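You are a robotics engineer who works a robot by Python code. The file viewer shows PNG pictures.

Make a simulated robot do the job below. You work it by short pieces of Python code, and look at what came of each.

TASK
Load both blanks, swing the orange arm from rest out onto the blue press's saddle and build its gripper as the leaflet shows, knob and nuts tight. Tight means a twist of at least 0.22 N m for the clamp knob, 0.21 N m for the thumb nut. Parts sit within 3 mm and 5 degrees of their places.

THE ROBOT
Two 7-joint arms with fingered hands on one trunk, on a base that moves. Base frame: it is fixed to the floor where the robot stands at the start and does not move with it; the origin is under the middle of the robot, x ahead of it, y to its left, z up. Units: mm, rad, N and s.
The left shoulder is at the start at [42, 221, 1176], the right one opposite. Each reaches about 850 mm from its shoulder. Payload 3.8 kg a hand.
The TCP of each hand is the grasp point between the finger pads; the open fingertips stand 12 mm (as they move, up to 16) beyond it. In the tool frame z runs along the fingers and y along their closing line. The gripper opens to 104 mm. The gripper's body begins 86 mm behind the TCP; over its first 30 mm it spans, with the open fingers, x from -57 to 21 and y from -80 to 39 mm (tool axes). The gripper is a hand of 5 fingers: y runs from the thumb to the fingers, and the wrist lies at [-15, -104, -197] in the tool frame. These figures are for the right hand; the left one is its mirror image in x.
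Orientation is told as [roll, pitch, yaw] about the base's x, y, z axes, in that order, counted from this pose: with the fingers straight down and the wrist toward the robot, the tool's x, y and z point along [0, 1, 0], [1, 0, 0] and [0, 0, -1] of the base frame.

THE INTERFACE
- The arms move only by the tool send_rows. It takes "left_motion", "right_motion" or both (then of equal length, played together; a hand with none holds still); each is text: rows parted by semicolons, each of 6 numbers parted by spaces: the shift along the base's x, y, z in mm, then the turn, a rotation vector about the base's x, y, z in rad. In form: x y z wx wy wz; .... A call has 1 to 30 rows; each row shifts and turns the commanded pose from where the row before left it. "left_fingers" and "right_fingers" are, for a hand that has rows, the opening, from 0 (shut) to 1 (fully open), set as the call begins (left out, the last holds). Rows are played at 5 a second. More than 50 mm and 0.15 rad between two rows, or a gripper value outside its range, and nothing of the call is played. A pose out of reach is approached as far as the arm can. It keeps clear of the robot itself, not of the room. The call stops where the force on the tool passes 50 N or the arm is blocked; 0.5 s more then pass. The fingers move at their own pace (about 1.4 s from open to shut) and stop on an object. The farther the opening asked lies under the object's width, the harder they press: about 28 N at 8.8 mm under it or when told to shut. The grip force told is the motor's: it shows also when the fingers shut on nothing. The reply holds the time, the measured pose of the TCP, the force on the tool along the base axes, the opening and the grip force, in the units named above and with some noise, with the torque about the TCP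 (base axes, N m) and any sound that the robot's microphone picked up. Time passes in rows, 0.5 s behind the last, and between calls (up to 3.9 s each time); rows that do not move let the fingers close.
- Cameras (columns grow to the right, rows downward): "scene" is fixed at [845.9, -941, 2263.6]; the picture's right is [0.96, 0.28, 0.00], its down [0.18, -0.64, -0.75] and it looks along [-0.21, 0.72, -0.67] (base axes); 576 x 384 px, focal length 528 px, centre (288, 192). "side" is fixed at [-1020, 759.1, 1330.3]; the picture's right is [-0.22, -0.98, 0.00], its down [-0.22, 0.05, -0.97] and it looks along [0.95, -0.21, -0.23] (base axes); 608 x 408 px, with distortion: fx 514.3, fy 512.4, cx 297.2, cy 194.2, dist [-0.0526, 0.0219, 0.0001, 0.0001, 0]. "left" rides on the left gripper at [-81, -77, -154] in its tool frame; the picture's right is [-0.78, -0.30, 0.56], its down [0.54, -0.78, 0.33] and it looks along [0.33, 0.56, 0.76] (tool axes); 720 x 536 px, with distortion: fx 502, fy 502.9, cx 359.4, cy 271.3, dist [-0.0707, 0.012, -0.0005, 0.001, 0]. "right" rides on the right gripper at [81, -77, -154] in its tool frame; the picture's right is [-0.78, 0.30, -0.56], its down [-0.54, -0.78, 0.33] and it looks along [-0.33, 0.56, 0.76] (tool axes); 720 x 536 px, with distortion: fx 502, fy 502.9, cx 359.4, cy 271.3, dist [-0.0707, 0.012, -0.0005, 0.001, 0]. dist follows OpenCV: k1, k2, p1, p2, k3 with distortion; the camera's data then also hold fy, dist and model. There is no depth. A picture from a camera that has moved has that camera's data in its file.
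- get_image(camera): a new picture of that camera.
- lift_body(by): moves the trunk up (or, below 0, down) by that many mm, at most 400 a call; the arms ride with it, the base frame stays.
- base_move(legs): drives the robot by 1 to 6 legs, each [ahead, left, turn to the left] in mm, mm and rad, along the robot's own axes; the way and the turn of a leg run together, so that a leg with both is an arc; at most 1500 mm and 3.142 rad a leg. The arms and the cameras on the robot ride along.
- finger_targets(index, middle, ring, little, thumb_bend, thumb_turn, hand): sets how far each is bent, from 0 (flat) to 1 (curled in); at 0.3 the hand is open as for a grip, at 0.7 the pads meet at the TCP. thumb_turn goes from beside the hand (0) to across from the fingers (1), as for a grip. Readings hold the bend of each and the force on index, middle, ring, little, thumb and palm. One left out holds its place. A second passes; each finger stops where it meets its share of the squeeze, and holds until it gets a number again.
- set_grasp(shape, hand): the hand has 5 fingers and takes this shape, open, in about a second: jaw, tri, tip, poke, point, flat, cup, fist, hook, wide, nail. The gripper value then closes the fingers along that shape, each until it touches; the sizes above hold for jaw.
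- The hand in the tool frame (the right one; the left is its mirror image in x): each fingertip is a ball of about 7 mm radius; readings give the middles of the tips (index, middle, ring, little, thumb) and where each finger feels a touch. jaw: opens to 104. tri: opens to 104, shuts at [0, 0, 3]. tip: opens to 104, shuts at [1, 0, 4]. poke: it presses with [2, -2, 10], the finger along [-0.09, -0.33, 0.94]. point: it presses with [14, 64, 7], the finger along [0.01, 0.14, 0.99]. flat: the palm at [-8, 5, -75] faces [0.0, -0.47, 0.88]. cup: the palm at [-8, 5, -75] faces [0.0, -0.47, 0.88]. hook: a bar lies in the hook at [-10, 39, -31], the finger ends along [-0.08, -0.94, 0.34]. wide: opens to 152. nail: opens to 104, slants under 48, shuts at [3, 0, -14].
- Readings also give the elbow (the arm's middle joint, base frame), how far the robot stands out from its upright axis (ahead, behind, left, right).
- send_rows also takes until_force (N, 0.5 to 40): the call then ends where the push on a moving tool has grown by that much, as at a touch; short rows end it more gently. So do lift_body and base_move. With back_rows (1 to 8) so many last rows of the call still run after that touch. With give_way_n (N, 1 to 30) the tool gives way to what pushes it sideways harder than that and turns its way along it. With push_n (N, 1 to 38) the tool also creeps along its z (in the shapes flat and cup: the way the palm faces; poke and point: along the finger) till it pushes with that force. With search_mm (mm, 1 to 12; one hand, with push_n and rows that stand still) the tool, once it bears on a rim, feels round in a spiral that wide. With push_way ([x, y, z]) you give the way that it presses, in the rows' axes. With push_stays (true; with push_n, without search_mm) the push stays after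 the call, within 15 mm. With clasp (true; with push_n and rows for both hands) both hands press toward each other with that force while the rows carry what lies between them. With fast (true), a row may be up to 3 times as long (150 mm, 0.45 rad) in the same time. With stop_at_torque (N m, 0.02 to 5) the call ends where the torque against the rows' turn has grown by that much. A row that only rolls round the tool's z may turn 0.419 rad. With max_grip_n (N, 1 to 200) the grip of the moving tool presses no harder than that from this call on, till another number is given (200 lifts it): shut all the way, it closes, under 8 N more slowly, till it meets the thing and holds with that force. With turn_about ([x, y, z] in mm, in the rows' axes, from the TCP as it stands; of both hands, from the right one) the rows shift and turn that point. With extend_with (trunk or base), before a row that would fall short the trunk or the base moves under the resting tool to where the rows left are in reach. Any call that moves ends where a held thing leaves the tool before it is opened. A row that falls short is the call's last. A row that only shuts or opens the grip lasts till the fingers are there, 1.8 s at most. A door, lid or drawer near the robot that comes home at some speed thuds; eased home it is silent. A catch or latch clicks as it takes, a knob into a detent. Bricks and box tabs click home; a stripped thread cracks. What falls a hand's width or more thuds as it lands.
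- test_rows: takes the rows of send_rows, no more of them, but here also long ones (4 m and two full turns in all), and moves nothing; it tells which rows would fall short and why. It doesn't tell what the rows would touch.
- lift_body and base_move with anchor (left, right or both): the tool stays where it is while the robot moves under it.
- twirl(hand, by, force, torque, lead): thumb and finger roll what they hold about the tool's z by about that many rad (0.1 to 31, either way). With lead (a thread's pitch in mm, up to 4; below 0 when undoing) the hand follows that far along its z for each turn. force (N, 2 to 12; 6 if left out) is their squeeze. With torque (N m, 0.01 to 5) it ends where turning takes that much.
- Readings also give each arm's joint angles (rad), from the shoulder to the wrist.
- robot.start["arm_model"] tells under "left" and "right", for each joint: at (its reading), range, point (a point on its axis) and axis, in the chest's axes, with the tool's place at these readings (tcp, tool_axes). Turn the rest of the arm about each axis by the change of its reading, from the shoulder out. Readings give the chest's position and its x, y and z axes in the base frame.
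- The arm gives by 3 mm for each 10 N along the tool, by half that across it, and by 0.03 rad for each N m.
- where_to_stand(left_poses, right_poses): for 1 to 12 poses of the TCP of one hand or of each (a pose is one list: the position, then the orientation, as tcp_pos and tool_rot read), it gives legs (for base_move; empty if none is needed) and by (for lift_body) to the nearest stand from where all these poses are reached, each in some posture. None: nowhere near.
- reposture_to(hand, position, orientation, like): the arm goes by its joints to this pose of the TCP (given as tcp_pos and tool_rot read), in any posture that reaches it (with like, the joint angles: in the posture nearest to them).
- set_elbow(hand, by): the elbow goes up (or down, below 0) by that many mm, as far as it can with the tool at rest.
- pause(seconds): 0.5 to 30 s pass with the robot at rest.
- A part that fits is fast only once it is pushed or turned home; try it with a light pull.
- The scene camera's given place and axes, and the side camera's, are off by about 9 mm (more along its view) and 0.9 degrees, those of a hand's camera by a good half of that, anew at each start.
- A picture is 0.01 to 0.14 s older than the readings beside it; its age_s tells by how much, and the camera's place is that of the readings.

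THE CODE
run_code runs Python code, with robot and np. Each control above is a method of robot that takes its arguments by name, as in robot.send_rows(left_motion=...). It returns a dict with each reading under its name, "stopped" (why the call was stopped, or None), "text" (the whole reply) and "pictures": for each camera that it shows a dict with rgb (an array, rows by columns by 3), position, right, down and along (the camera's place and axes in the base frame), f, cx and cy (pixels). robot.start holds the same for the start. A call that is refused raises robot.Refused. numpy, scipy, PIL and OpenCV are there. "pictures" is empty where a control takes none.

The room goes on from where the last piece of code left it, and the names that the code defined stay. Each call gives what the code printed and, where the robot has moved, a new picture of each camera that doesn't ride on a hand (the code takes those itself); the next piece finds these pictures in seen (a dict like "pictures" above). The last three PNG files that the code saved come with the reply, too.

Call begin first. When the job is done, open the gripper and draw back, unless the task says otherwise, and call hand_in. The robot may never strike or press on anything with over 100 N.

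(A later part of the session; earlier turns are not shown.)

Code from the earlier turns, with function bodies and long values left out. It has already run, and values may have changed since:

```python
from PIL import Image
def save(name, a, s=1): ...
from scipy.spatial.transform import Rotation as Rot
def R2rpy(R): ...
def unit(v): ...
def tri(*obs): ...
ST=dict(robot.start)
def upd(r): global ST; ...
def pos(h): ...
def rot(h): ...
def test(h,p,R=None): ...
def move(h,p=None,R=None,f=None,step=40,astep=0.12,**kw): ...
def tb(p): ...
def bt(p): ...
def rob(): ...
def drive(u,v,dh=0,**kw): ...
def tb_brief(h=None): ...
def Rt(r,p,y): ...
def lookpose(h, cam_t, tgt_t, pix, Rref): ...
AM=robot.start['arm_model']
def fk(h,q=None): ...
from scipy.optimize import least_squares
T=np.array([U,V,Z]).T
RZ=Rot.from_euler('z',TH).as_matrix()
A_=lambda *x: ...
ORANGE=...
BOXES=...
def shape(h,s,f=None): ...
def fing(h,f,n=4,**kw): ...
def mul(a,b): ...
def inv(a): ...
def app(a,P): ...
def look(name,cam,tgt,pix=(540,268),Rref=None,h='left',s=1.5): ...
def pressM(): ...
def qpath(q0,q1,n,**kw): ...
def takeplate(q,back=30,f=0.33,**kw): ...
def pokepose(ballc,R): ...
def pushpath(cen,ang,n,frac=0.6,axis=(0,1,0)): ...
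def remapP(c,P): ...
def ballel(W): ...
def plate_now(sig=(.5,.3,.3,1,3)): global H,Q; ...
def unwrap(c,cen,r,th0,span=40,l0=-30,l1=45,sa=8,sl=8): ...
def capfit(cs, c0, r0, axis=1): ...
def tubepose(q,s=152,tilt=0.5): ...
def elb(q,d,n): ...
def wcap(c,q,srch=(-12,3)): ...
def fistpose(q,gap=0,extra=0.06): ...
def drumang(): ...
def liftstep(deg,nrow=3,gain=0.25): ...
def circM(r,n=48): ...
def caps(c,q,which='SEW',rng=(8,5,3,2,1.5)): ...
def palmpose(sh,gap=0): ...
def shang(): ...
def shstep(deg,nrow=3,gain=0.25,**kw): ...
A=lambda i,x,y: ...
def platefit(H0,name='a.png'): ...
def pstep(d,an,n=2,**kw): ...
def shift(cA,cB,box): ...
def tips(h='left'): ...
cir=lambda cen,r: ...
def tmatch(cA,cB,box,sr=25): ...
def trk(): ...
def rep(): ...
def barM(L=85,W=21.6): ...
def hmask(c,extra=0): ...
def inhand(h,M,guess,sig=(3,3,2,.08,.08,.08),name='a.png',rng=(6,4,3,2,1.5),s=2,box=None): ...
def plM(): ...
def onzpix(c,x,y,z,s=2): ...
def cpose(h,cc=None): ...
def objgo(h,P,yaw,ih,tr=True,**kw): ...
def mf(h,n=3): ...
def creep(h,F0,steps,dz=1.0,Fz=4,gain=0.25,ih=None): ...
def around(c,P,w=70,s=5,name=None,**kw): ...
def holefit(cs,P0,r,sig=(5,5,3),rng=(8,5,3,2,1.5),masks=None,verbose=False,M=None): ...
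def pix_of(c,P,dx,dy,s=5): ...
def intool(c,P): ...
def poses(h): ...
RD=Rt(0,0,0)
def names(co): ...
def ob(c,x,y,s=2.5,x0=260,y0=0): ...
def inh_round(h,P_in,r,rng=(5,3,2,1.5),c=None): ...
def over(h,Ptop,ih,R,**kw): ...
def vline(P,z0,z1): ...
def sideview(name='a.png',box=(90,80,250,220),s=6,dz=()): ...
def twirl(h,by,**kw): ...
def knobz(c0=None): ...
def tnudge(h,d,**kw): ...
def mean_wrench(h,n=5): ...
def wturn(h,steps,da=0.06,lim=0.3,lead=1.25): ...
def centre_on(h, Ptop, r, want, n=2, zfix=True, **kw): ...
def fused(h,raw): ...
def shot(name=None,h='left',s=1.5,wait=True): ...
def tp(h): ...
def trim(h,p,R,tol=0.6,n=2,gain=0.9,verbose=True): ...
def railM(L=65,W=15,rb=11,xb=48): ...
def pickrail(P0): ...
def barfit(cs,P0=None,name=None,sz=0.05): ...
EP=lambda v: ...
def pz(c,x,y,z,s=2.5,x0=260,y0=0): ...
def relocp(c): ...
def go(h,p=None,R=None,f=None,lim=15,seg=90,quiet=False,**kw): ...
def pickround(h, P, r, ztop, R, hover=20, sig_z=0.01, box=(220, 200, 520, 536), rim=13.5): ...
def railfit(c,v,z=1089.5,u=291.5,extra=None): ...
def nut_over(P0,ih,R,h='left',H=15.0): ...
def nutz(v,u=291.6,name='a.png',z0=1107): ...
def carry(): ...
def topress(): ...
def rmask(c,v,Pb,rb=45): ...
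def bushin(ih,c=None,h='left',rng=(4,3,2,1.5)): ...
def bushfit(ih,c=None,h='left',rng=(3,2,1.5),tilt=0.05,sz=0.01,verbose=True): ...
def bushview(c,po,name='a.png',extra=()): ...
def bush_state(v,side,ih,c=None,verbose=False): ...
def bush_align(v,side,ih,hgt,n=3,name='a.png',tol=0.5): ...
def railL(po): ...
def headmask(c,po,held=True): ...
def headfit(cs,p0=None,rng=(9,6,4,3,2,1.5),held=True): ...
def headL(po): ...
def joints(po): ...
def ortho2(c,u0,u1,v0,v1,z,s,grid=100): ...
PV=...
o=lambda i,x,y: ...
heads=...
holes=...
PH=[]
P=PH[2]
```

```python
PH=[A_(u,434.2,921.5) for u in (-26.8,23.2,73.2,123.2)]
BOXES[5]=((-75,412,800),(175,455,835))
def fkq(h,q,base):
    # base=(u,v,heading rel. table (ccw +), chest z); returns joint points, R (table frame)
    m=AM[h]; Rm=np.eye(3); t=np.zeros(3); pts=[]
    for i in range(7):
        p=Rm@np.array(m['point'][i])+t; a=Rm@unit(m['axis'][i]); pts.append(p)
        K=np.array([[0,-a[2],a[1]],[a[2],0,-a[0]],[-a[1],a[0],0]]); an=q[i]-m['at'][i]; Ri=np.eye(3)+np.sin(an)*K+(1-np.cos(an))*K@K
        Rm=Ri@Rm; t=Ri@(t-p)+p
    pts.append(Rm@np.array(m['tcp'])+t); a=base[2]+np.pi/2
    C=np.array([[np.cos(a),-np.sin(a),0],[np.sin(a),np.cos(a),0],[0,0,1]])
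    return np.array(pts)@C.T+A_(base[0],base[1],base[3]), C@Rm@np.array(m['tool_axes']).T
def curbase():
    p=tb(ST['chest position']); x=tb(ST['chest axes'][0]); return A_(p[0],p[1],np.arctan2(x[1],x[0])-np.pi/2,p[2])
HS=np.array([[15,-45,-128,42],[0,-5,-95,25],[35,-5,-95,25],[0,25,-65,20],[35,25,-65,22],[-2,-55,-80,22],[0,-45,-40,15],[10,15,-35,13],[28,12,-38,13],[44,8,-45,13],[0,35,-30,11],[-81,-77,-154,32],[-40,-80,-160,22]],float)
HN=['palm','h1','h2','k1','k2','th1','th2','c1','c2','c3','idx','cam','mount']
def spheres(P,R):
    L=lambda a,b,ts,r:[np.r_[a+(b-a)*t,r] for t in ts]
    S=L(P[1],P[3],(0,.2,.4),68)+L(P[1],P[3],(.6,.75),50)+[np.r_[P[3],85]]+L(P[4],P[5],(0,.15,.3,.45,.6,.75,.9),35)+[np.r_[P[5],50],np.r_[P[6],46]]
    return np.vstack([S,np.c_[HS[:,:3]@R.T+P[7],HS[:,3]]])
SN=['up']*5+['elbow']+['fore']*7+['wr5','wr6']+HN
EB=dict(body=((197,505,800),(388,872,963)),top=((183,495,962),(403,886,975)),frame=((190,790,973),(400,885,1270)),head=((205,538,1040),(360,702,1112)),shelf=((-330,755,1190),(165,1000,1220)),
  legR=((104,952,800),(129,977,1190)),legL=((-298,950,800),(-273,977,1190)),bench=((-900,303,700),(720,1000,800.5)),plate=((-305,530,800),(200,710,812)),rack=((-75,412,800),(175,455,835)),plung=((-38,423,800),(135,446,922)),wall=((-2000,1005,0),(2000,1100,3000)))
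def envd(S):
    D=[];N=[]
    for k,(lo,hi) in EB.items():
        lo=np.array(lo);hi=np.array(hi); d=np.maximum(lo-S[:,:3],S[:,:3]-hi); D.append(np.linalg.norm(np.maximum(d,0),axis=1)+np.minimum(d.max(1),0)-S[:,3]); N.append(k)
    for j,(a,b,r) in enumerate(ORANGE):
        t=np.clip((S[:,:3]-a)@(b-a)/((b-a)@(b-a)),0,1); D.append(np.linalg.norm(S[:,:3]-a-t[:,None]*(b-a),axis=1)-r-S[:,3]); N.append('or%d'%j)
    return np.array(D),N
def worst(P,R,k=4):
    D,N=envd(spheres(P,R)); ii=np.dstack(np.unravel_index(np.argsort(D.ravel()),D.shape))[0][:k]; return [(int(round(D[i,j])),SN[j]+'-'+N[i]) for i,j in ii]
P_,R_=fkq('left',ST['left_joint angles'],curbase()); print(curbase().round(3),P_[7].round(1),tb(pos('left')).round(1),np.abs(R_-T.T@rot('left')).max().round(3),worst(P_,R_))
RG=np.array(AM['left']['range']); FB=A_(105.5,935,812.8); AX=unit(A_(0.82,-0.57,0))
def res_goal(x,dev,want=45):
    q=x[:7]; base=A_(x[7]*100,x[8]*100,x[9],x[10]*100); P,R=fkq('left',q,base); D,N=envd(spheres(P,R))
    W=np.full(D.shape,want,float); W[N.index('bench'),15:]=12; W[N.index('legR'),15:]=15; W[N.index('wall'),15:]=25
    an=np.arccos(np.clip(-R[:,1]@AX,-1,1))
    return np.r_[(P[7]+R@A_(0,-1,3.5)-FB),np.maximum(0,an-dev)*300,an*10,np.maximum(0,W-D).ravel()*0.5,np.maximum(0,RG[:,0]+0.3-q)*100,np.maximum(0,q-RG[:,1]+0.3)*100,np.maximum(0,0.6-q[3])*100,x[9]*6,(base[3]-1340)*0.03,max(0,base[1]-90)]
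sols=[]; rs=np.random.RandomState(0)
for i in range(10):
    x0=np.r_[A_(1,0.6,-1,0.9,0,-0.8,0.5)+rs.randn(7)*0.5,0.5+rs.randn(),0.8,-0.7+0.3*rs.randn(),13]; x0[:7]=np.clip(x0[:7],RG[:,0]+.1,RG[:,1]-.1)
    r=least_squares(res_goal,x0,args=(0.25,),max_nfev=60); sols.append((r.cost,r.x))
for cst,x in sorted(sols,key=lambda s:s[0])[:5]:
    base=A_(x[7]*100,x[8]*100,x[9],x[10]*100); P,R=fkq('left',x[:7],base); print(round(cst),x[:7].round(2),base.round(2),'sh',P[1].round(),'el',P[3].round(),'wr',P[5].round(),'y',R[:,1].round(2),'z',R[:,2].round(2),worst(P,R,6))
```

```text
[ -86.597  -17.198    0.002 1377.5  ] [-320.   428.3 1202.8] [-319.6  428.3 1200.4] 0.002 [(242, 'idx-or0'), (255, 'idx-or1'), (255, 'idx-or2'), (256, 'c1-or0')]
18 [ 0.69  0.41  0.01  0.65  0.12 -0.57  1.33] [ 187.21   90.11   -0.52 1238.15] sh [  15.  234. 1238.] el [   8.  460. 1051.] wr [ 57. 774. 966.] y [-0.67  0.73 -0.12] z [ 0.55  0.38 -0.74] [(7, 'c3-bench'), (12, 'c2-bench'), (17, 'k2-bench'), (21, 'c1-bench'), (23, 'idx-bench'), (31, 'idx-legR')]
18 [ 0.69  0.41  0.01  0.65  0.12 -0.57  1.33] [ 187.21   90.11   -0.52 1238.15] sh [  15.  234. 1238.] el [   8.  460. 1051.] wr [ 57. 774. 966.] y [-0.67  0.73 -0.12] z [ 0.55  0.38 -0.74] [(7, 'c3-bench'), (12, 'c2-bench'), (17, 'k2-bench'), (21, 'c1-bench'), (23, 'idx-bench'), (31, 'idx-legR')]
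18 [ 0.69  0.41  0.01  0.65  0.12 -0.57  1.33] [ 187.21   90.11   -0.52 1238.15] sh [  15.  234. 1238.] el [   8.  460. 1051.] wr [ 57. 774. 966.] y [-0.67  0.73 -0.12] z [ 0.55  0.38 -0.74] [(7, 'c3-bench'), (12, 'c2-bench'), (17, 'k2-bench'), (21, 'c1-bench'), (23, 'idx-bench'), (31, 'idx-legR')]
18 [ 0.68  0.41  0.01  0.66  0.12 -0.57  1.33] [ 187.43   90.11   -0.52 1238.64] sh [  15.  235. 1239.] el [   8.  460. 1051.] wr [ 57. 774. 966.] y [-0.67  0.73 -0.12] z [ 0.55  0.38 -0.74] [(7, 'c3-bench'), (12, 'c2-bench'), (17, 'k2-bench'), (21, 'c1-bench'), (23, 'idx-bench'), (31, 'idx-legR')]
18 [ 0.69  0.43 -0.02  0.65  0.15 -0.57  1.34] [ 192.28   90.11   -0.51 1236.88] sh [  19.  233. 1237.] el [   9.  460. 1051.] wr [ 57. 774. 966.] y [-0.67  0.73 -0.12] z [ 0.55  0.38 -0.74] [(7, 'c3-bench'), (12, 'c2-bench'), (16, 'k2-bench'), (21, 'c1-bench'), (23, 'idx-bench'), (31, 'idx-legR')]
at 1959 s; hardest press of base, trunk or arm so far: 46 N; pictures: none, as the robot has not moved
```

```python
import time
from scipy.sparse import lil_matrix
NW=12
def cpen(P,R,want=45):
    D,N=envd(spheres(P,R)); W=np.full(D.shape,want,float); W[N.index('bench'),15:]=12; W[N.index('plate'),15:]=25; W[N.index('legR'),15:]=15; W[N.index('wall'),15:]=25
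    return np.sqrt((np.maximum(0,W-D)**2).sum(0)+1e-6)
def jpen(q): return np.maximum(0,RG[:,0]+0.35-q)*100+np.maximum(0,q-RG[:,1]+0.35)*100
def res_traj(x,dev=0.2):
    b=x[:4]; base=A_(b[0]*100,b[1]*100,b[2],b[3]*100); qs=x[4:].reshape(NW,7); out=[]
    th=abs(base[2]); out.append([max(0,base[1]+190*np.cos(th)+100*np.sin(th)-245),(base[3]-1300)*0.02,(base[2]+1.0)*8])
    Ps=[]
    for i,q in enumerate(qs):
        P,R=fkq('left',q,base); Ps.append((P,R)); out.append(cpen(P,R)*0.5); out.append(jpen(q))
    for i in range(NW-1):
        out.append((qs[i+1]-qs[i])*12); out.append((Ps[i+1][0][7]-Ps[i][0][7])*0.12); out.append(Rot.from_matrix(Ps[i+1][1]@Ps[i][1].T).as_rotvec()*15)
    P,R=Ps[-1]; an=np.arccos(np.clip(-R[:,1]@AX,-1,1))
    out.append(np.r_[(P[7]+R@A_(0,-1,3.5)-FB)*3,max(0,an-dev)*300,an*20,max(0,0.7-qs[-1,3])*100])
    P,R=Ps[0]; out.append([max(0,P[7][1]-530),max(0,1020-P[7][2])])
    return np.concatenate(out)
def ik(h,p,R,base,q0,elb=None):
    def f(q):
        P,R_=fkq(h,q,base); r=np.r_[P[7]-p,Rot.from_matrix(R_@R.T).as_rotvec()*200,(q-q0)*2,jpen(q)*0.2]
        return r
    return least_squares(f,q0).x
x=sorted(sols,key=lambda s:s[0])[0][1]; Pg,Rg=fkq('left',x[:7],A_(x[7]*100,x[8]*100,x[9],x[10]*100))
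base=A_(60,50,-1.0,1250); q=x[:7].copy(); qs=[]
way=np.array([Pg[7],(60,850,835),(20,760,850),(-10,680,870),(-20,600,910),(-30,540,970),(-40,520,1030)]); t=np.linspace(0,6,NW)
for ti in t:
    p=A_(*[np.interp(ti,range(7),way[:,k]) for k in range(3)]); q=ik('left',p,Rg,base,q); qs.append(q)
qs=np.array(qs[::-1]); x0=np.r_[base[0]/100,base[1]/100,base[2],base[3]/100,qs.ravel()]
t0=time.time(); r=least_squares(res_traj,x0,max_nfev=25); print(r.cost,time.time()-t0); XT=r.x
def showtraj(x):
    b=x[:4]; base=A_(b[0]*100,b[1]*100,b[2],b[3]*100); print(base.round(2))
    for q in x[4:].reshape(NW,7):
        P,R=fkq('left',q,base); print(q.round(2),'tcp',P[7].round(),'el',P[3].round(),'z',R[:,2].round(2),'y',R[:,1].round(2),worst(P,R,3))
    print('shoulder',P[1].round())
showtraj(XT)
```

```text
316.4051776673361 27.409257411956787
[ 172.51   48.13   -0.86 1257.46]
[-0.8  -0.05  1.1   2.17  1.97 -1.06  0.05] tcp [  82.  531. 1019.] el [-101.  119. 1044.] z [ 0.96 -0.1  -0.26] y [0.11 0.99 0.02] [(45, 'palm-or1'), (46, 'cam-or2'), (51, 'wr6-or1')]
[-0.8  -0.05  1.02  2.17  1.76 -0.89  0.07] tcp [ 83. 559. 978.] el [ -98.  121. 1042.] z [ 0.92  0.03 -0.38] y [-0.02  1.    0.02] [(44, 'cam-or2'), (50, 'palm-or1'), (53, 'wr6-or1')]
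[-0.8   0.01  0.94  2.16  1.49 -0.72  0.22] tcp [ 81. 590. 946.] el [-108.  134. 1042.] z [ 0.85  0.12 -0.51] y [-0.12  0.99  0.03] [(45, 'cam-or2'), (51, 'wr6-or1'), (51, 'palm-or1')]
[-0.8   0.11  0.86  2.11  1.23 -0.59  0.41] tcp [ 75. 622. 920.] el [-124.  158. 1044.] z [ 0.77  0.19 -0.61] y [-0.2   0.98  0.05] [(46, 'wr6-or1'), (51, 'wr5-or1'), (51, 'cam-or2')]
[-0.8   0.22  0.78  2.03  0.99 -0.46  0.61] tcp [ 68. 652. 893.] el [-138.  185. 1048.] z [ 0.69  0.25 -0.67] y [-0.25  0.96  0.11] [(42, 'cam-or3'), (45, 'wr5-or1'), (49, 'wr6-or1')]
[-0.81  0.35  0.69  1.9   0.78 -0.31  0.79] tcp [ 58. 681. 867.] el [-153.  217. 1056.] z [ 0.63  0.3  -0.72] y [-0.25  0.95  0.18] [(43, 'wr5-or1'), (43, 'cam-or3'), (44, 'fore-plung')]
[-0.75  0.5   0.6   1.75  0.57 -0.23  1.03] tcp [ 61. 715. 846.] el [-157.  260. 1060.] z [ 0.6   0.32 -0.73] y [-0.25  0.95  0.21] [(27, 'c3-plate'), (33, 'c2-plate'), (38, 'c3-bench')]
[-0.57  0.58  0.54  1.57  0.49 -0.29  1.19] tcp [ 66. 766. 831.] el [-134.  303. 1045.] z [ 0.6   0.34 -0.72] y [-0.34  0.93  0.15] [(22, 'c3-bench'), (27, 'th2-plate'), (28, 'c2-bench')]
[-0.38  0.65  0.46  1.41  0.42 -0.37  1.31] tcp [ 76. 813. 827.] el [-107.  345. 1039.] z [ 0.59  0.36 -0.73] y [-0.43  0.9   0.09] [(17, 'c3-bench'), (23, 'c2-bench'), (30, 'k2-bench')]
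[-0.17  0.71  0.35  1.22  0.37 -0.43  1.41] tcp [ 85. 858. 823.] el [ -76.  386. 1041.] z [ 0.57  0.38 -0.73] y [-0.52  0.86  0.04] [(13, 'c3-bench'), (19, 'c2-bench'), (25, 'k2-bench')]
[ 0.07  0.75  0.22  0.99  0.32 -0.47  1.5 ] tcp [ 93. 900. 822.] el [ -40.  426. 1051.] z [ 0.55  0.4  -0.73] y [-0.6   0.8  -0.02] [(12, 'c3-bench'), (17, 'c2-bench'), (23, 'k2-bench')]
[ 0.36  0.69  0.21  0.7   0.2  -0.45  1.54] tcp [103. 934. 816.] el [  14.  455. 1061.] z [ 0.54  0.45 -0.71] y [-0.7   0.71 -0.08] [(3, 'c3-bench'), (9, 'c2-bench'), (13, 'k2-bench')]
shoulder [  59.  242. 1258.]
at 1959 s; hardest press of base, trunk or arm so far: 46 N; pictures: none, as the robot has not moved
```

```python
b=XT[:4]; BP=A_(b[0]*100,b[1]*100,b[2],b[3]*100); QS=XT[4:].reshape(NW,7)
def basepose(b): return Rot.from_euler('z',b[2]).as_matrix(),A_(b[0],b[1],b[3])
def gochest(u,v,th):
    # chest axis is 31 mm behind the base origin
    f=A_(-np.sin(th),np.cos(th)); return drive(u+31*f[0],v+31*f[1],th)
go('left',(-320,430,1270),RD,step=25,quiet=True)
drive(-80,-150); drive(100,-200); r=gochest(100,-230,-0.86-1.57); print(curbase())
r=upd(robot.lift_body(by=float(BP[3]-curbase()[3]))); print(curbase(),r['stopped']); tb_brief('left'); tb_brief('right')
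```

```text
drive (array([ -80.242, -154.079]), np.float64(0.004661331148775649)) None
drive (array([ 103.141, -202.039]), np.float64(0.0006613311487756457)) None
drive (array([ 119.19 , -249.857]), np.float64(-2.4913386688512245)) None
[ 100.639 -225.965   -2.493 1375.8  ]
[ 108.133 -235.484   -2.492 1258.1  ] None
left p [ 557.475 -443.284 1153.7  ] F [ 1.024 -0.567 -0.7  ] M [0.03  0.026 0.02 ] w 32.5 g 0.1 elb [ 582.311  -89.753 1165.1  ] q [0.838, 1.037, -0.382, 2.3, 1.044, -1.775, 0.812] stop None
right p [  45.201 -726.017 1132.1  ] F [-0.131  0.151 -0.6  ] M [-0.027  0.016 -0.02 ] w 0.0 g 0.0 elb [-232.498 -550.411 1090.9  ] q [-0.061, 0.911, 0.675, 2.475, 1.131, -1.819, 0.4] stop None
at 1973 s; hardest press of base, trunk or arm so far: 46 N; pictures: scene, side
```

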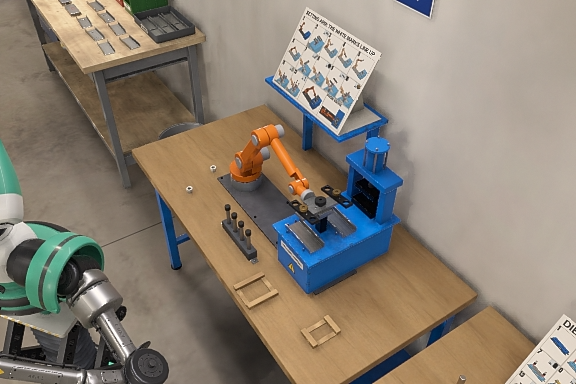

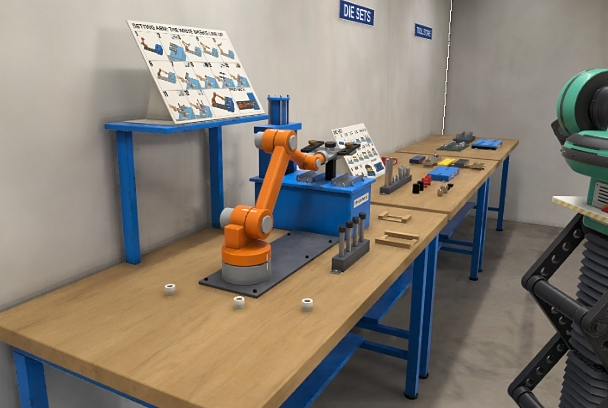

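```python
shape('left','tip',0.4)
PLAN=[(lambda P,R:(R,P[7]))(*fkq('left',q,BP)) for q in QS]
MV=mul(basepose(curbase()),inv(basepose(BP))); B_re=curbase()
def vstate(tag=''):
    b=BP.copy(); b[3]+=curbase()[3]-B_re[3]
    P,R=fkq('left',ST['left_joint angles'],b); print(tag,np.round(ST['left_joint angles'],2),'tcp',P[7].round(),'el',P[3].round(),'cz %.0f'%b[3],worst(P,R,3),ST['stopped'])
def vgo(po,**kw):
    R,p=mul(MV,po); return move('left',bt(p),T@R,step=20,astep=0.08,**kw)
R,p=mul(MV,PLAN[1]); print(p.round(),test('left',bt(p),T@R))
vgo(PLAN[1]); vstate('start')
print('plan',QS[1].round(2))
r=upd(robot.set_elbow(hand='left',by=-100)); vstate('elbow')
for i in range(2,NW): vgo(PLAN[i]); vstate(i)
```

```text
[ 624. -176.  979.] left hand would fall short: row 2, 3, 4, 5 (row 2: joint 4 at its end (1 is at the shoulder); short by 54.0 mm and 0.244 rad; another posture of the arm reaches the last pose; with extend_with the robot looks for a place from which the rows are in reach)
left fingertips at the last pose, as now bent (base frame): [[372.0, -565.0, 978.0], [384.0, -506.0, 989.0], [391.0, -494.0, 977.0], [398.0, -485.0, 969.0], [332.0, -525.0, 977.0]]
start [-0.1   0.96  0.48  2.51  1.   -1.53  0.81] tcp [ 296.  524. 1130.] el [ -94.  435. 1098.] cz 1257 [(36, 'elbow-or2'), (36, 'c2-head'), (39, 'c3-head')] None
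plan [-0.8  -0.05  1.02  2.17  1.76 -0.89  0.07]
elbow [ 0.21  0.43  0.38  2.51  0.69 -1.93  0.46] tcp [ 296.  524. 1130.] el [  35.  394. 1006.] cz 1256 [(4, 'elbow-plung'), (36, 'c2-head'), (38, 'c3-head')] None
2 [ 0.2   0.42  0.39  2.51  0.69 -1.92  0.46] tcp [ 295.  526. 1129.] el [  33.  391. 1005.] cz 1256 [(3, 'elbow-plung'), (34, 'c2-head'), (36, 'c3-head')] None
3 [ 0.15  0.42  0.43  2.51  0.69 -1.88  0.46] tcp [ 289.  533. 1123.] el [  25.  384. 1001.] cz 1255 [(3, 'elbow-plung'), (27, 'c2-head'), (29, 'c3-head')] None
4 [ 0.09  0.42  0.47  2.51  0.72 -1.83  0.46] tcp [ 283.  537. 1116.] el [ 11. 376. 999.] cz 1256 [(6, 'elbow-plung'), (20, 'c2-head'), (21, 'c3-head')] None
5 [-0.    0.44  0.53  2.51  0.74 -1.74  0.47] tcp [ 272.  548. 1105.] el [-12. 362. 997.] cz 1256 [(8, 'c2-head'), (9, 'c3-head'), (11, 'c1-head')] None
6 [-0.5   0.25  0.76  1.75  0.94 -0.44  0.36] tcp [ 73. 727. 859.] el [ -87.  238. 1001.] cz 1255 [(16, 'fore-plung'), (20, 'fore-plung'), (22, 'fore-plung')] None
7 [-0.29  0.28  0.78  1.58  0.78 -0.5   0.47] tcp [ 77. 777. 848.] el [-51. 281. 986.] cz 1255 [(1, 'fore-plung'), (2, 'fore-plung'), (17, 'fore-plung')] None
8 [-0.08  0.31  0.78  1.42  0.59 -0.56  0.58] tcp [ 91. 825. 845.] el [-12. 326. 983.] cz 1255 [(0, 'fore-plung'), (5, 'fore-plung'), (28, 'fore-plung')] None
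9 [ 0.13  0.36  0.79  1.23  0.41 -0.59  0.69] tcp [ 99. 871. 843.] el [ 23. 371. 994.] cz 1255 [(4, 'elbow-plung'), (18, 'fore-plung'), (30, 'c3-bench')] None
10 [ 0.34  0.4   0.8   1.01  0.21 -0.58  0.81] tcp [107. 912. 845.] el [  53.  412. 1017.] cz 1255 [(10, 'elbow-plung'), (32, 'c3-bench'), (32, 'idx-legR')] None
11 [ 0.55  0.45  0.84  0.73 -0.04 -0.48  1.  ] tcp [116. 945. 838.] el [  77.  451. 1050.] cz 1255 [(16, 'c1-legR'), (18, 'idx-legR'), (22, 'c3-bench')] None
at 1991 s; hardest press of base, trunk or arm so far: 46 N; pictures: scene, side
```

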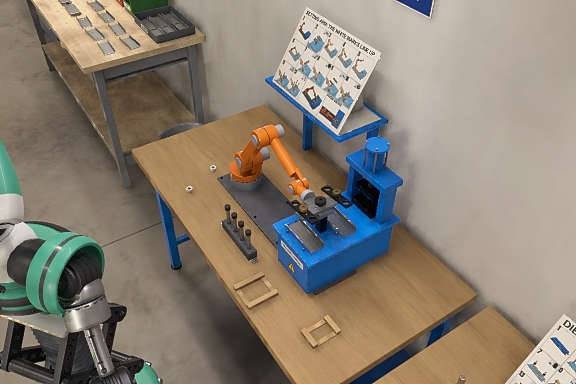

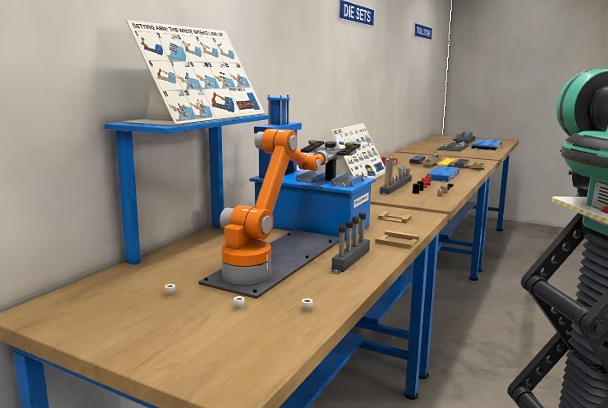

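```python
def repost(h,p_t,R_t,like):
    Rb=T@R_t; return upd(robot.reposture_to(hand=h,position=[float(x) for x in bt(p_t)],orientation=[float(x) for x in R2rpy(Rb)],like=[float(x) for x in like]))
print(R2rpy(rot('left')),ST['left_tool_rot'])
R,p=mul(MV,PLAN[11]); r=repost('left',p,R,QS[11]); vstate('end'); print(QS[11].round(2))
for i in range(10,-1,-1): vgo(PLAN[i]); vstate(i)
for i in range(1,NW): vgo(PLAN[i]); vstate(i)
```

```text
[-0.773  0.079  0.006] [-0.773, 0.079, 0.006]
end [ 0.39  0.69  0.22  0.72  0.19 -0.46  1.55] tcp [117. 945. 839.] el [  19.  459. 1064.] cz 1257 [(15, 'c1-legR'), (18, 'idx-legR'), (24, 'c3-bench')] None
[ 0.36  0.69  0.21  0.7   0.2  -0.45  1.54]
10 [ 0.12  0.74  0.25  1.    0.33 -0.48  1.47] tcp [107. 913. 845.] el [ -32.  430. 1050.] cz 1257 [(32, 'idx-legR'), (32, 'c3-bench'), (38, 'c2-bench')] None
9 [-0.14  0.72  0.34  1.23  0.35 -0.43  1.46] tcp [ 99. 871. 844.] el [ -73.  393. 1042.] cz 1256 [(31, 'c3-bench'), (38, 'c2-bench'), (43, 'k2-bench')] None
8 [-0.38  0.7   0.43  1.42  0.38 -0.36  1.43] tcp [ 89. 824. 845.] el [-110.  356. 1045.] cz 1256 [(32, 'c3-bench'), (39, 'c2-bench'), (44, 'fore-or1')] None
7 [-0.57  0.64  0.5   1.58  0.36 -0.27  1.39] tcp [ 79. 779. 849.] el [-139.  318. 1053.] cz 1256 [(31, 'cam-or3'), (38, 'c3-bench'), (44, 'th2-plate')] None
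6 [-0.77  0.56  0.57  1.76  0.34 -0.21  1.35] tcp [ 74. 725. 861.] el [-164.  275. 1068.] cz 1256 [(27, 'cam-or3'), (40, 'c3-plate'), (42, 'cam-or4')] None
5 [-0.91  0.53  0.64  1.9   0.35 -0.22  1.4 ] tcp [ 70. 695. 883.] el [-181.  251. 1088.] cz 1256 [(26, 'cam-or3'), (38, 'wr5-or1'), (51, 'cam-or4')] None
4 [-1.04  0.52  0.68  2.03  0.45 -0.2   1.45] tcp [ 79. 663. 906.] el [-197.  235. 1113.] cz 1256 [(32, 'cam-or3'), (42, 'wr5-or1'), (48, 'wr6-or1')] None
3 [-1.16  0.48  0.75  2.12  1.03 -0.14  0.98] tcp [ 85. 631. 934.] el [-207.  214. 1136.] cz 1255 [(44, 'wr6-or1'), (46, 'cam-or2'), (47, 'wr5-or1')] None
2 [-1.05  0.24  0.83  2.18  1.76 -0.39  0.18] tcp [ 91. 597. 962.] el [-176.  160. 1102.] cz 1257 [(40, 'cam-or2'), (47, 'wr6-or1'), (49, 'palm-or1')] None
1 [-0.98  0.11  0.92  2.17  2.   -0.65 -0.02] tcp [ 92. 568. 989.] el [-152.  135. 1083.] cz 1257 [(39, 'cam-or2'), (46, 'palm-or1'), (48, 'wr6-or1')] None
0 [-0.97  0.07  1.01  2.17  2.18 -0.88 -0.06] tcp [  88.  538. 1031.] el [-145.  127. 1080.] cz 1257 [(36, 'idx-or3'), (38, 'k1-or3'), (39, 'palm-or1')] None
1 [-0.98  0.11  0.92  2.18  2.01 -0.65 -0.04] tcp [ 95. 567. 992.] el [-150.  135. 1080.] cz 1256 [(40, 'cam-or2'), (46, 'k1-or3'), (47, 'idx-or3')] None
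2 [-1.05  0.25  0.83  2.17  1.72 -0.39  0.22] tcp [ 90. 600. 958.] el [-177.  163. 1100.] cz 1256 [(40, 'cam-or2'), (46, 'wr6-or1'), (48, 'palm-or1')] None
3 [-0.9   0.24  0.81  2.12  1.24 -0.43  0.55] tcp [ 87. 632. 932.] el [-156.  176. 1066.] cz 1255 [(45, 'wr6-or1'), (47, 'wr5-or1'), (48, 'cam-or2')] None
4 [-0.77  0.24  0.78  2.03  1.   -0.46  0.62] tcp [ 79. 663. 907.] el [-135.  193. 1040.] cz 1255 [(31, 'cam-or3'), (41, 'wr5-or1'), (47, 'wr6-or1')] None
5 [-0.69  0.26  0.75  1.92  0.89 -0.41  0.58] tcp [ 69. 690. 881.] el [-124.  211. 1028.] cz 1255 [(31, 'cam-or3'), (40, 'wr5-or1'), (41, 'fore-plung')] None
6 [-0.58  0.34  0.7   1.76  0.87 -0.36  0.55] tcp [ 74. 727. 861.] el [-112.  246. 1017.] cz 1255 [(27, 'fore-plung'), (28, 'fore-plung'), (28, 'cam-or3')] None
7 [-0.35  0.35  0.71  1.58  0.74 -0.45  0.63] tcp [ 81. 778. 848.] el [-72. 286. 996.] cz 1255 [(9, 'fore-plung'), (12, 'fore-plung'), (24, 'fore-plung')] None
8 [-0.15  0.38  0.71  1.42  0.6  -0.52  0.7 ] tcp [ 89. 824. 844.] el [-36. 327. 991.] cz 1255 [(5, 'fore-plung'), (9, 'fore-plung'), (31, 'fore-plung')] None
9 [ 0.08  0.4   0.72  1.24  0.4  -0.57  0.81] tcp [101. 869. 844.] el [  7. 369. 996.] cz 1255 [(6, 'elbow-plung'), (18, 'fore-plung'), (31, 'c3-bench')] None
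10 [ 0.29  0.45  0.72  1.01  0.23 -0.57  0.9 ] tcp [104. 912. 844.] el [  37.  413. 1018.] cz 1255 [(11, 'elbow-plung'), (31, 'c3-bench'), (34, 'idx-legR')] None
11 [ 0.52  0.48  0.74  0.72  0.02 -0.48  1.06] tcp [117. 945. 836.] el [  68.  452. 1050.] cz 1255 [(15, 'c1-legR'), (18, 'idx-legR'), (21, 'c3-bench')] None
at 2015 s; hardest press of base, trunk or arm so far: 46 N; pictures: scene, side
```

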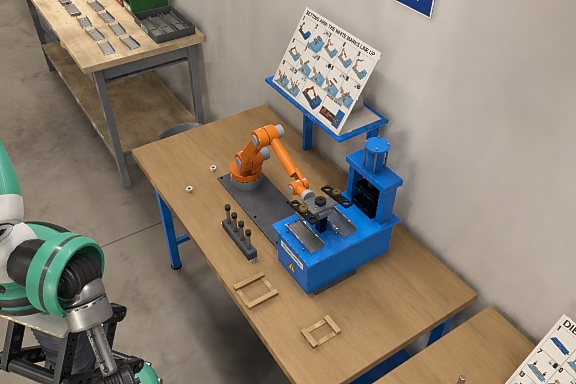

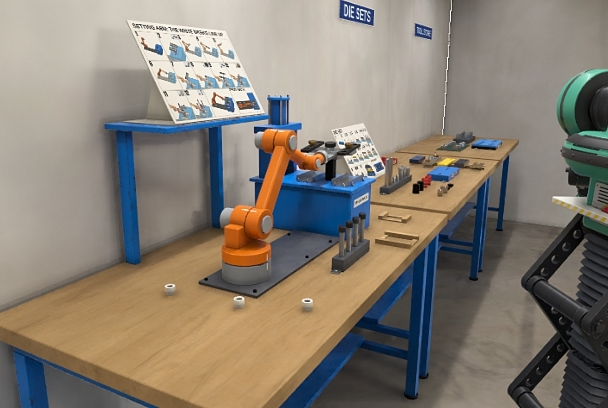

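```python
C=tb(np.array(ST['chest axes'])).T; print(Rot.from_matrix(C).as_euler('xyz').round(4), curbase())
print(tb(fk('left')[0][7]).round(1),tb(pos('left')).round(1),mul(MV,PLAN[11])[1].round(1))
```

```text
[-0.     0.045 -0.921] [ 107.999 -236.397   -2.492 1256.2  ]
[ 995.3 -217.7  814. ] [ 996.4 -217.   815.9] [ 996.5 -217.5  817. ]
at 2015 s; hardest press of base, trunk or arm so far: 46 N; pictures: none, as the robot has not moved
```

```python
_fkq=fkq
def fkq(h,q,base):
    pit=base[4] if len(base)>4 else 0.045*max(0,1377-base[3])/121
    P,R=_fkq(h,q,(0,0,-np.pi/2,0)); C=Rot.from_euler('yz',[pit,base[2]+np.pi/2]).as_matrix()
    return P@C.T+A_(base[0],base[1],base[3]),C@R
def curbase():
    p=tb(ST['chest position']); e=Rot.from_matrix(tb(np.array(ST['chest axes'])).T).as_euler('xyz'); return A_(p[0],p[1],e[2]-np.pi/2,p[2],e[1])
print(fkq('left',ST['left_joint angles'],curbase())[0][7].round(1))
def cpen(P,R,want=45):
    D,N=envd(spheres(P,R)); W=np.full(D.shape,want,float); W[N.index('bench'),15:]=14; W[N.index('plate'),15:]=25; W[N.index('legR'),15:]=15; W[N.index('wall'),15:]=25; W[N.index('plung')]=62
    for k in ('top','frame','body'): W[N.index(k)]=35
    E_=np.maximum(0,W-D); E_[N.index('bench')]*=3
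    return np.sqrt((E_**2).sum(0)+1e-6)
x0=XT.copy(); x0[3]=12.7
r=least_squares(res_traj,x0,max_nfev=25); print(r.cost); XT=r.x; showtraj(XT)
```

```text
[ 995.3 -217.7  814. ]
375.4090810285913
[ 170.08   49.59   -0.91 1265.59]
[-0.8  -0.06  1.09  2.17  2.   -1.05 -0.03] tcp [  94.  530. 1019.] el [-106.  127. 1060.] z [ 0.94 -0.14 -0.3 ] y [0.16 0.99 0.06] [(44, 'k1-or3'), (44, 'palm-or1'), (44, 'idx-or3')]
[-0.79 -0.03  1.03  2.17  1.78 -0.89 -0.01] tcp [ 99. 560. 981.] el [-107.  136. 1055.] z [ 0.89 -0.04 -0.45] y [0.08 0.99 0.08] [(44, 'cam-or2'), (45, 'wr6-or1'), (46, 'k1-or3')]
[-0.79  0.04  0.95  2.16  1.53 -0.73  0.09] tcp [100. 591. 951.] el [-117.  152. 1056.] z [ 0.81  0.05 -0.59] y [0.01 0.99 0.1 ] [(45, 'wr6-or1'), (47, 'wr5-or1'), (52, 'palm-or1')]
[-0.8   0.14  0.86  2.13  1.26 -0.58  0.23] tcp [ 99. 620. 924.] el [-131.  174. 1059.] z [ 0.7   0.14 -0.7 ] y [-0.03  0.99  0.16] [(45, 'wr5-or1'), (49, 'wr6-or1'), (56, 'wr5-or2')]
[-0.8   0.26  0.77  2.05  1.   -0.44  0.37] tcp [ 95. 651. 898.] el [-145.  205. 1064.] z [ 0.59  0.21 -0.78] y [-0.02  0.97  0.25] [(45, 'wr5-or1'), (47, 'cam-or3'), (55, 'cam-or4')]
[-0.81  0.41  0.68  1.93  0.77 -0.31  0.53] tcp [ 88. 681. 873.] el [-160.  244. 1076.] z [ 0.49  0.26 -0.83] y [0.05 0.94 0.32] [(43, 'wr5-or1'), (43, 'cam-or4'), (44, 'cam-or3')]
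[-0.76  0.6   0.57  1.71  0.63 -0.16  0.77] tcp [ 84. 726. 844.] el [-161.  298. 1084.] z [ 0.49  0.28 -0.83] y [0.03 0.94 0.34] [(35, 'th2-plate'), (43, 'c3-plate'), (43, 'wr5-or1')]
[-0.6   0.65  0.51  1.54  0.5  -0.17  0.98] tcp [ 84. 771. 832.] el [-139.  329. 1069.] z [ 0.51  0.31 -0.8 ] y [-0.09  0.95  0.31] [(24, 'th2-plate'), (35, 'th2-bench'), (35, 'c3-bench')]
[-0.41  0.7   0.43  1.39  0.4  -0.26  1.18] tcp [ 92. 813. 825.] el [-111.  361. 1059.] z [ 0.52  0.32 -0.79] y [-0.23  0.94  0.23] [(24, 'c3-bench'), (29, 'c2-bench'), (31, 'th2-bench')]
[-0.22  0.76  0.33  1.22  0.33 -0.34  1.37] tcp [ 97. 855. 819.] el [ -82.  396. 1058.] z [ 0.51  0.34 -0.79] y [-0.37  0.92  0.15] [(16, 'c3-bench'), (21, 'c2-bench'), (29, 'th2-bench')]
[ 0.03  0.81  0.19  1.    0.3  -0.43  1.52] tcp [ 97. 899. 819.] el [ -45.  434. 1066.] z [ 0.5   0.37 -0.79] y [-0.53  0.85  0.06] [(14, 'c3-bench'), (19, 'c2-bench'), (27, 'k2-bench')]
[ 0.33  0.7   0.26  0.74  0.12 -0.49  1.55] tcp [103. 934. 817.] el [  16.  457. 1064.] z [ 0.48  0.43 -0.76] y [-0.69  0.72 -0.02] [(9, 'c3-bench'), (14, 'c2-bench'), (21, 'k2-bench')]
shoulder [  66.  249. 1264.]
at 2015 s; hardest press of base, trunk or arm so far: 46 N; pictures: none, as the robot has not moved
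```

```python
b=XT[:4]; BP=A_(b[0]*100,b[1]*100,b[2],b[3]*100); QS=XT[4:].reshape(NW,7)
r=upd(robot.lift_body(by=float(BP[3]-curbase()[3]))); print(curbase())
def planat(t):
    q=A_(*[np.interp(t,range(NW),QS[:,k]) for k in range(7)]); P,R=fkq('left',q,BP); return (R,P[7]),P[3],q
MV=mul(basepose(curbase()),inv(basepose(BP))); MV=(MV[0],MV[1]*A_(1,1,0))
def vbase():
    b=curbase(); p=app(inv(MV),[A_(b[0],b[1],b[3])])[0]; return A_(p[0],p[1],b[2]-Rot.from_matrix(MV[0]).as_rotvec()[2],p[2],b[4])
def vstate(tag=''):
    b=vbase(); P,R=fkq('left',ST['left_joint angles'],b); w=worst(P,R,3); print(tag,np.round(ST['left_joint angles'],2),'tcp',P[7].round(),'el',P[3].round(),'cz %.0f'%b[3],w,tb(ST['left_force']).round(0),ST['stopped']); return P,R
def follow(ts,minc=None,**kw):
    for t in ts:
        po,el,q=planat(t); r=vgo(po,**kw); assert not r['stopped'],r['stopped']
        dz=el[2]-ST['left_elbow'][2]
        if abs(dz)>8: r=upd(robot.set_elbow(hand='left',by=float(np.clip(dz,-25,25)))); assert not r['stopped'],r['stopped']
        P,R=vstate('%.1f dz %.0f'%(t,dz))
        if minc is not None:
            D,N=envd(spheres(P,R)); D[N.index('bench')]+=30; D[N.index('legR')]+=20; D[N.index('plate')]+=10; assert D.min()>minc,'clearance'
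R,p=mul(MV,planat(11)[0]); r=repost('left',p,R,QS[11]); vstate('end')
follow(np.arange(10.5,-0.1,-0.5)); follow(np.arange(0.5,11.1,0.5))
```

```text
-0.48  1.5 ] tcp [102. 934. 817.] el [  22.  456. 1063.] cz 1268 [(9, 'c3-bench'), (14, 'c2-bench'), (21, 'k2-bench')] [ 1. -0.  0.] None
10.5 dz 3 [ 0.18  0.71  0.31  0.88  0.19 -0.47  1.45] tcp [ 91. 922. 825.] el [ -10.  442. 1059.] cz 1269 [(18, 'c3-bench'), (23, 'c2-bench'), (31, 'k2-bench')] [-1.  0. -0.] None
10.0 dz 11 [ 0.03  0.78  0.22  0.99  0.29 -0.42  1.49] tcp [100. 899. 819.] el [ -40.  432. 1064.] cz 1267 [(14, 'c3-bench'), (19, 'c2-bench'), (27, 'k2-bench')] [-0.  0. -0.] None
9.5 dz -5 [-0.11  0.81  0.22  1.11  0.32 -0.38  1.5 ] tcp [100. 876. 818.] el [ -66.  420. 1068.] cz 1268 [(14, 'c3-bench'), (18, 'c2-bench'), (27, 'c1-bench')] [ 0. -0. -0.] None
9.0 dz -7 [-0.25  0.78  0.3   1.23  0.26 -0.34  1.49] tcp [ 98. 854. 822.] el [ -86.  399. 1066.] cz 1268 [(18, 'c3-bench'), (23, 'c2-bench'), (31, 'th2-bench')] [0. 0. 0.] None
8.5 dz -15 [-0.33  0.75  0.36  1.3   0.36 -0.29  1.31] tcp [ 95. 833. 821.] el [ -99.  381. 1063.] cz 1268 [(19, 'c3-bench'), (23, 'c2-bench'), (29, 'th2-bench')] [-0.  0. -1.] None
8.0 dz -7 [-0.44  0.73  0.41  1.39  0.34 -0.25  1.28] tcp [ 89. 813. 827.] el [-116.  365. 1068.] cz 1267 [(26, 'c3-bench'), (31, 'c2-bench'), (33, 'th2-bench')] [-0.  0. -0.] None
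7.5 dz -8 [-0.53  0.72  0.44  1.46  0.33 -0.2   1.26] tcp [ 88. 792. 828.] el [-130.  351. 1073.] cz 1267 [(29, 'c3-bench'), (29, 'th2-plate'), (32, 'th2-bench')] [1. 1. 0.] None
7.0 dz -9 [-0.62  0.67  0.49  1.54  0.4  -0.15  1.1 ] tcp [ 84. 769. 833.] el [-142.  330. 1076.] cz 1267 [(24, 'th2-plate'), (35, 'th2-bench'), (35, 'c3-bench')] [ 1. -0.  0.] None
6.5 dz -8 [-0.71  0.65  0.52  1.63  0.39 -0.16  1.09] tcp [ 83. 746. 838.] el [-155.  316. 1085.] cz 1267 [(29, 'th2-plate'), (40, 'cam-or3'), (41, 'th2-bench')] [-0.  1. -0.] None
6.0 dz -14 [-0.76  0.6   0.56  1.7   0.64 -0.15  0.76] tcp [ 82. 725. 843.] el [-161.  298. 1086.] cz 1267 [(34, 'th2-plate'), (42, 'c3-plate'), (42, 'wr5-or1')] [ 0. -0. -0.] None
5.5 dz -8 [-0.81  0.53  0.61  1.82  0.62 -0.22  0.76] tcp [ 88. 704. 859.] el [-164.  275. 1087.] cz 1267 [(38, 'cam-or4'), (39, 'cam-or3'), (43, 'wr5-or1')] [-0. -1.  0.] None
5.0 dz -21 [-0.82  0.42  0.68  1.92  0.79 -0.3   0.51] tcp [ 90. 681. 873.] el [-159.  245. 1081.] cz 1269 [(43, 'cam-or4'), (43, 'wr5-or1'), (44, 'cam-or3')] [-0. -0.  1.] None
4.5 dz -14 [-0.8   0.32  0.73  1.99  0.91 -0.38  0.42] tcp [ 91. 665. 884.] el [-149.  221. 1068.] cz 1266 [(44, 'wr5-or1'), (44, 'cam-or3'), (47, 'cam-or4')] [-0. -0.  0.] None
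4.0 dz -12 [-0.82  0.26  0.76  2.05  1.01 -0.42  0.37] tcp [ 95. 651. 898.] el [-146.  205. 1068.] cz 1266 [(46, 'wr5-or1'), (48, 'cam-or3'), (56, 'cam-or4')] [ 0.  0. -1.] None
3.5 dz -18 [-0.79  0.19  0.82  2.09  1.12 -0.52  0.3 ] tcp [ 96. 636. 909.] el [-134.  189. 1061.] cz 1268 [(44, 'wr5-or1'), (51, 'cam-or3'), (52, 'wr6-or1')] [-1. -0.  0.] None
3.0 dz -14 [-0.81  0.13  0.85  2.13  1.28 -0.57  0.21] tcp [101. 619. 926.] el [-129.  173. 1062.] cz 1268 [(47, 'wr5-or1'), (51, 'wr6-or1'), (57, 'wr5-or2')] [-1.  0.  1.] None
2.5 dz -11 [-0.8   0.08  0.91  2.14  1.4  -0.66  0.15] tcp [ 97. 605. 937.] el [-122.  162. 1059.] cz 1268 [(44, 'wr5-or1'), (44, 'wr6-or1'), (53, 'palm-or1')] [0. 0. 0.] None
2.0 dz -8 [-0.77  0.02  0.96  2.16  1.51 -0.76  0.09] tcp [101. 593. 953.] el [-109.  152. 1052.] cz 1267 [(44, 'wr6-or1'), (47, 'wr5-or1'), (50, 'palm-or1')] [-0. -0. -1.] None
1.5 dz 2 [-0.78  0.    0.99  2.16  1.65 -0.83  0.04] tcp [101. 577. 965.] el [-109.  145. 1054.] cz 1267 [(43, 'wr6-or1'), (45, 'cam-or2'), (48, 'wr5-or1')] [-0.  0. -0.] None
1.0 dz -3 [-0.8  -0.03  1.02  2.16  1.8  -0.89 -0.03] tcp [ 98. 559. 982.] el [-107.  134. 1059.] cz 1267 [(45, 'cam-or2'), (46, 'wr6-or1'), (47, 'k1-or3')] [ 0. -0.  1.] None
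0.5 dz -13 [-0.82 -0.04  1.05  2.16  1.92 -0.96 -0.05] tcp [ 97. 544. 998.] el [-109.  130. 1064.] cz 1268 [(44, 'cam-or2'), (46, 'k1-or3'), (46, 'palm-or1')] [-0. -1. -0.] None
0.0 dz -15 [-0.84 -0.04  1.08  2.17  2.02 -1.02 -0.05] tcp [  96.  530. 1021.] el [-112.  126. 1068.] cz 1267 [(43, 'k1-or3'), (43, 'idx-or3'), (45, 'palm-or1')] [ 1. -0. -0.] None
0.5 dz -15 [-0.78 -0.05  1.07  2.16  1.88 -0.99 -0.03] tcp [ 97. 545. 999.] el [-101.  131. 1056.] cz 1267 [(43, 'cam-or2'), (45, 'k1-or3'), (46, 'wr6-or1')] [ 1. -0. -0.] None
1.0 dz -8 [-0.78 -0.03  1.03  2.16  1.78 -0.9  -0.02] tcp [ 99. 561. 983.] el [-104.  137. 1055.] cz 1267 [(43, 'cam-or2'), (44, 'wr6-or1'), (45, 'k1-or3')] [ 1. -0.  1.] None
1.5 dz -3 [-0.78 -0.    1.    2.16  1.66 -0.83  0.03] tcp [ 98. 576. 966.] el [-109.  144. 1056.] cz 1267 [(43, 'wr6-or1'), (45, 'cam-or2'), (47, 'palm-or1')] [-1. -1. -1.] None
2.0 dz -1 [-0.78  0.02  0.96  2.17  1.51 -0.75  0.1 ] tcp [101. 591. 953.] el [-111.  151. 1054.] cz 1267 [(44, 'wr6-or1'), (47, 'wr5-or1'), (51, 'palm-or1')] [-0. -0.  1.] None
2.5 dz 9 [-0.8   0.09  0.9   2.14  1.41 -0.66  0.14] tcp [ 99. 607. 935.] el [-123.  165. 1059.] cz 1267 [(43, 'wr5-or1'), (45, 'wr6-or1'), (54, 'palm-or1')] [-0. -0.  1.] None
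3.0 dz 10 [-0.82  0.14  0.85  2.12  1.28 -0.56  0.22] tcp [ 99. 620. 923.] el [-132.  175. 1064.] cz 1267 [(45, 'wr5-or1'), (50, 'wr6-or1'), (57, 'wr5-or2')] [0. 0. 0.] None
3.5 dz 6 [-0.76  0.17  0.83  2.08  1.13 -0.55  0.26] tcp [ 99. 639. 911.] el [-126.  189. 1054.] cz 1267 [(42, 'wr5-or1'), (48, 'cam-or3'), (51, 'wr6-or1')] [0. 0. 0.] None
4.0 dz 12 [-0.79  0.23  0.78  2.05  1.02 -0.45  0.33] tcp [ 94. 649. 899.] el [-138.  199. 1062.] cz 1268 [(46, 'wr5-or1'), (49, 'cam-or3'), (57, 'wr6-or1')] [ 0.  0. -0.] None
4.5 dz 14 [-0.8   0.32  0.73  1.99  0.89 -0.38  0.44] tcp [ 91. 665. 883.] el [-149.  221. 1069.] cz 1267 [(45, 'cam-or3'), (45, 'wr5-or1'), (47, 'cam-or4')] [ 1.  0. -1.] None
5.0 dz 10 [-0.8   0.39  0.69  1.93  0.81 -0.31  0.46] tcp [ 89. 680. 874.] el [-154.  238. 1073.] cz 1267 [(45, 'wr5-or1'), (45, 'cam-or4'), (45, 'cam-or3')] [-0. -0. -0.] None
5.5 dz 8 [-0.75  0.47  0.64  1.82  0.81 -0.26  0.49] tcp [ 89. 704. 858.] el [-152.  265. 1071.] cz 1267 [(38, 'cam-or4'), (39, 'cam-or3'), (43, 'wr5-or1')] [-0.  0.  0.] None
6.0 dz 11 [-0.73  0.57  0.58  1.7   0.74 -0.18  0.61] tcp [ 84. 725. 843.] el [-155.  292. 1078.] cz 1267 [(34, 'th2-plate'), (42, 'c3-plate'), (44, 'wr5-or1')] [-1. -0.  1.] None
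6.5 dz 12 [-0.67  0.6   0.55  1.63  0.62 -0.18  0.78] tcp [ 83. 746. 838.] el [-146.  307. 1072.] cz 1267 [(29, 'th2-plate'), (40, 'th2-bench'), (41, 'cam-or3')] [ 0.  0. -0.] None
7.0 dz 4 [-0.58  0.62  0.53  1.53  0.65 -0.18  0.8 ] tcp [ 83. 770. 833.] el [-134.  323. 1064.] cz 1267 [(24, 'th2-plate'), (35, 'c3-bench'), (35, 'th2-bench')] [0. 0. 0.] None
7.5 dz 10 [-0.5   0.65  0.49  1.46  0.54 -0.22  0.96] tcp [ 87. 791. 828.] el [-122.  341. 1059.] cz 1267 [(29, 'c3-bench'), (29, 'th2-plate'), (32, 'th2-bench')] [-0.  0. -0.] None
8.0 dz 13 [-0.4   0.68  0.45  1.39  0.43 -0.27  1.12] tcp [ 92. 813. 825.] el [-107.  358. 1055.] cz 1267 [(24, 'c3-bench'), (29, 'c2-bench'), (31, 'th2-bench')] [ 0.  0. -0.] None
8.5 dz 7 [-0.3   0.68  0.43  1.31  0.44 -0.32  1.14] tcp [ 95. 832. 823.] el [ -91.  372. 1051.] cz 1267 [(21, 'c3-bench'), (25, 'c2-bench'), (31, 'th2-bench')] [ 0. -1. -0.] None
9.0 dz 13 [-0.22  0.75  0.33  1.21  0.35 -0.34  1.34] tcp [ 96. 855. 819.] el [ -80.  396. 1059.] cz 1268 [(16, 'c3-bench'), (20, 'c2-bench'), (28, 'th2-bench')] [-0.  0.  0.] None
9.5 dz 4 [-0.09  0.74  0.31  1.11  0.35 -0.4   1.35] tcp [ 98. 876. 817.] el [ -58.  412. 1056.] cz 1268 [(13, 'c3-bench'), (18, 'c2-bench'), (27, 'c1-bench')] [-0. -1.  1.] None
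10.0 dz 10 [ 0.05  0.75  0.26  0.98  0.3  -0.42  1.41] tcp [ 97. 901. 819.] el [ -35.  431. 1059.] cz 1268 [(14, 'c3-bench'), (18, 'c2-bench'), (27, 'k2-bench')] [-0.  1. -0.] None
10.5 dz 4 [ 0.18  0.72  0.29  0.88  0.18 -0.48  1.48] tcp [ 95. 920. 822.] el [  -9.  442. 1058.] cz 1268 [(16, 'c3-bench'), (20, 'c2-bench'), (28, 'k2-bench')] [-0. -1.  0.] None
11.0 dz -1 [ 0.33  0.7   0.28  0.74  0.12 -0.48  1.52] tcp [102. 934. 817.] el [  18.  457. 1065.] cz 1268 [(10, 'c3-bench'), (15, 'c2-bench'), (21, 'k2-bench')] [ 0. -0. -1.] None
at 2072 s; hardest press of base, trunk or arm so far: 46 N; pictures: scene, side
```

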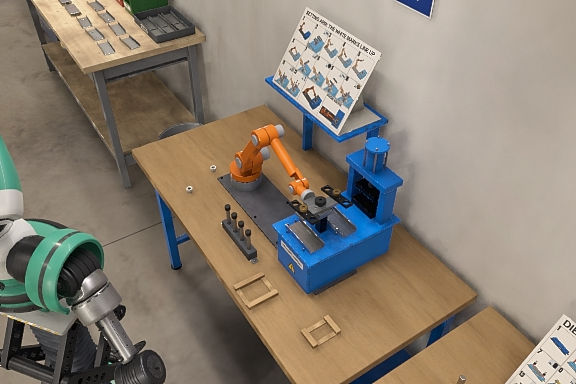

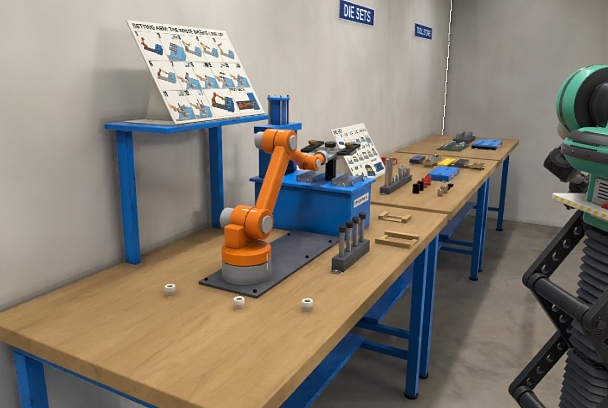

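```python
import io,contextlib
with contextlib.redirect_stdout(io.StringIO()): follow(np.arange(10.5,-0.1,-0.5))
vstate('start')
def gochest(u,v,th):
    cb=curbase(); o=rob()[0]; k=np.linalg.norm(cb[:2]-o); f=A_(-np.sin(th),np.cos(th)); return drive(u+k*f[0],v+k*f[1],th)
gochest(150,-330,curbase()[2]); gochest(160,-330,BP[2]); gochest(170,-300,BP[2]); print(curbase())
MV=(np.eye(3),np.zeros(3)); vstate('real')
gochest(170,-170,BP[2]); print(curbase()); vstate('real')
c=shot(); save('a.png',c['rgb'],1.3)
```

```text
start [-0.78 -0.07  1.11  2.16  1.97 -1.08 -0.03] tcp [  94.  531. 1018.] el [ -98.  129. 1055.] cz 1267 [(43, 'palm-or1'), (43, 'k1-or3'), (44, 'cam-or2')] [-0. -0.  1.] None
drive (array([ 160.493, -346.623]), np.float64(-2.4923386688512243)) None
drive (array([ 177.861, -313.73 ]), np.float64(-0.9223386688512243)) None
drive (array([ 186.195, -290.561]), np.float64(-0.9073386688512244)) None
[ 171.365 -300.027   -0.906 1267.5      0.038]
real [-0.78 -0.07  1.11  2.16  1.98 -1.08 -0.03] tcp [  92.  181. 1020.] el [ -99. -222. 1056.] cz 1268 [(200, 'k2-plung'), (202, 'k2-bench'), (204, 'c3-bench')] [ 1.  0. -0.] None
drive (array([ 182.156, -152.989]), np.float64(-0.9063386688512244)) None
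[ 167.952 -164.696   -0.906 1266.8      0.039]
real [-0.78 -0.07  1.11  2.16  1.98 -1.08 -0.03] tcp [  88.  316. 1019.] el [-102.  -87. 1055.] cz 1267 [(88, 'k2-plung'), (99, 'c3-plung'), (107, 'c2-plung')] [-0.  1. -0.] None
at 2108 s; hardest press of base, trunk or arm so far: 46 N; pictures: scene, side, a.png
```

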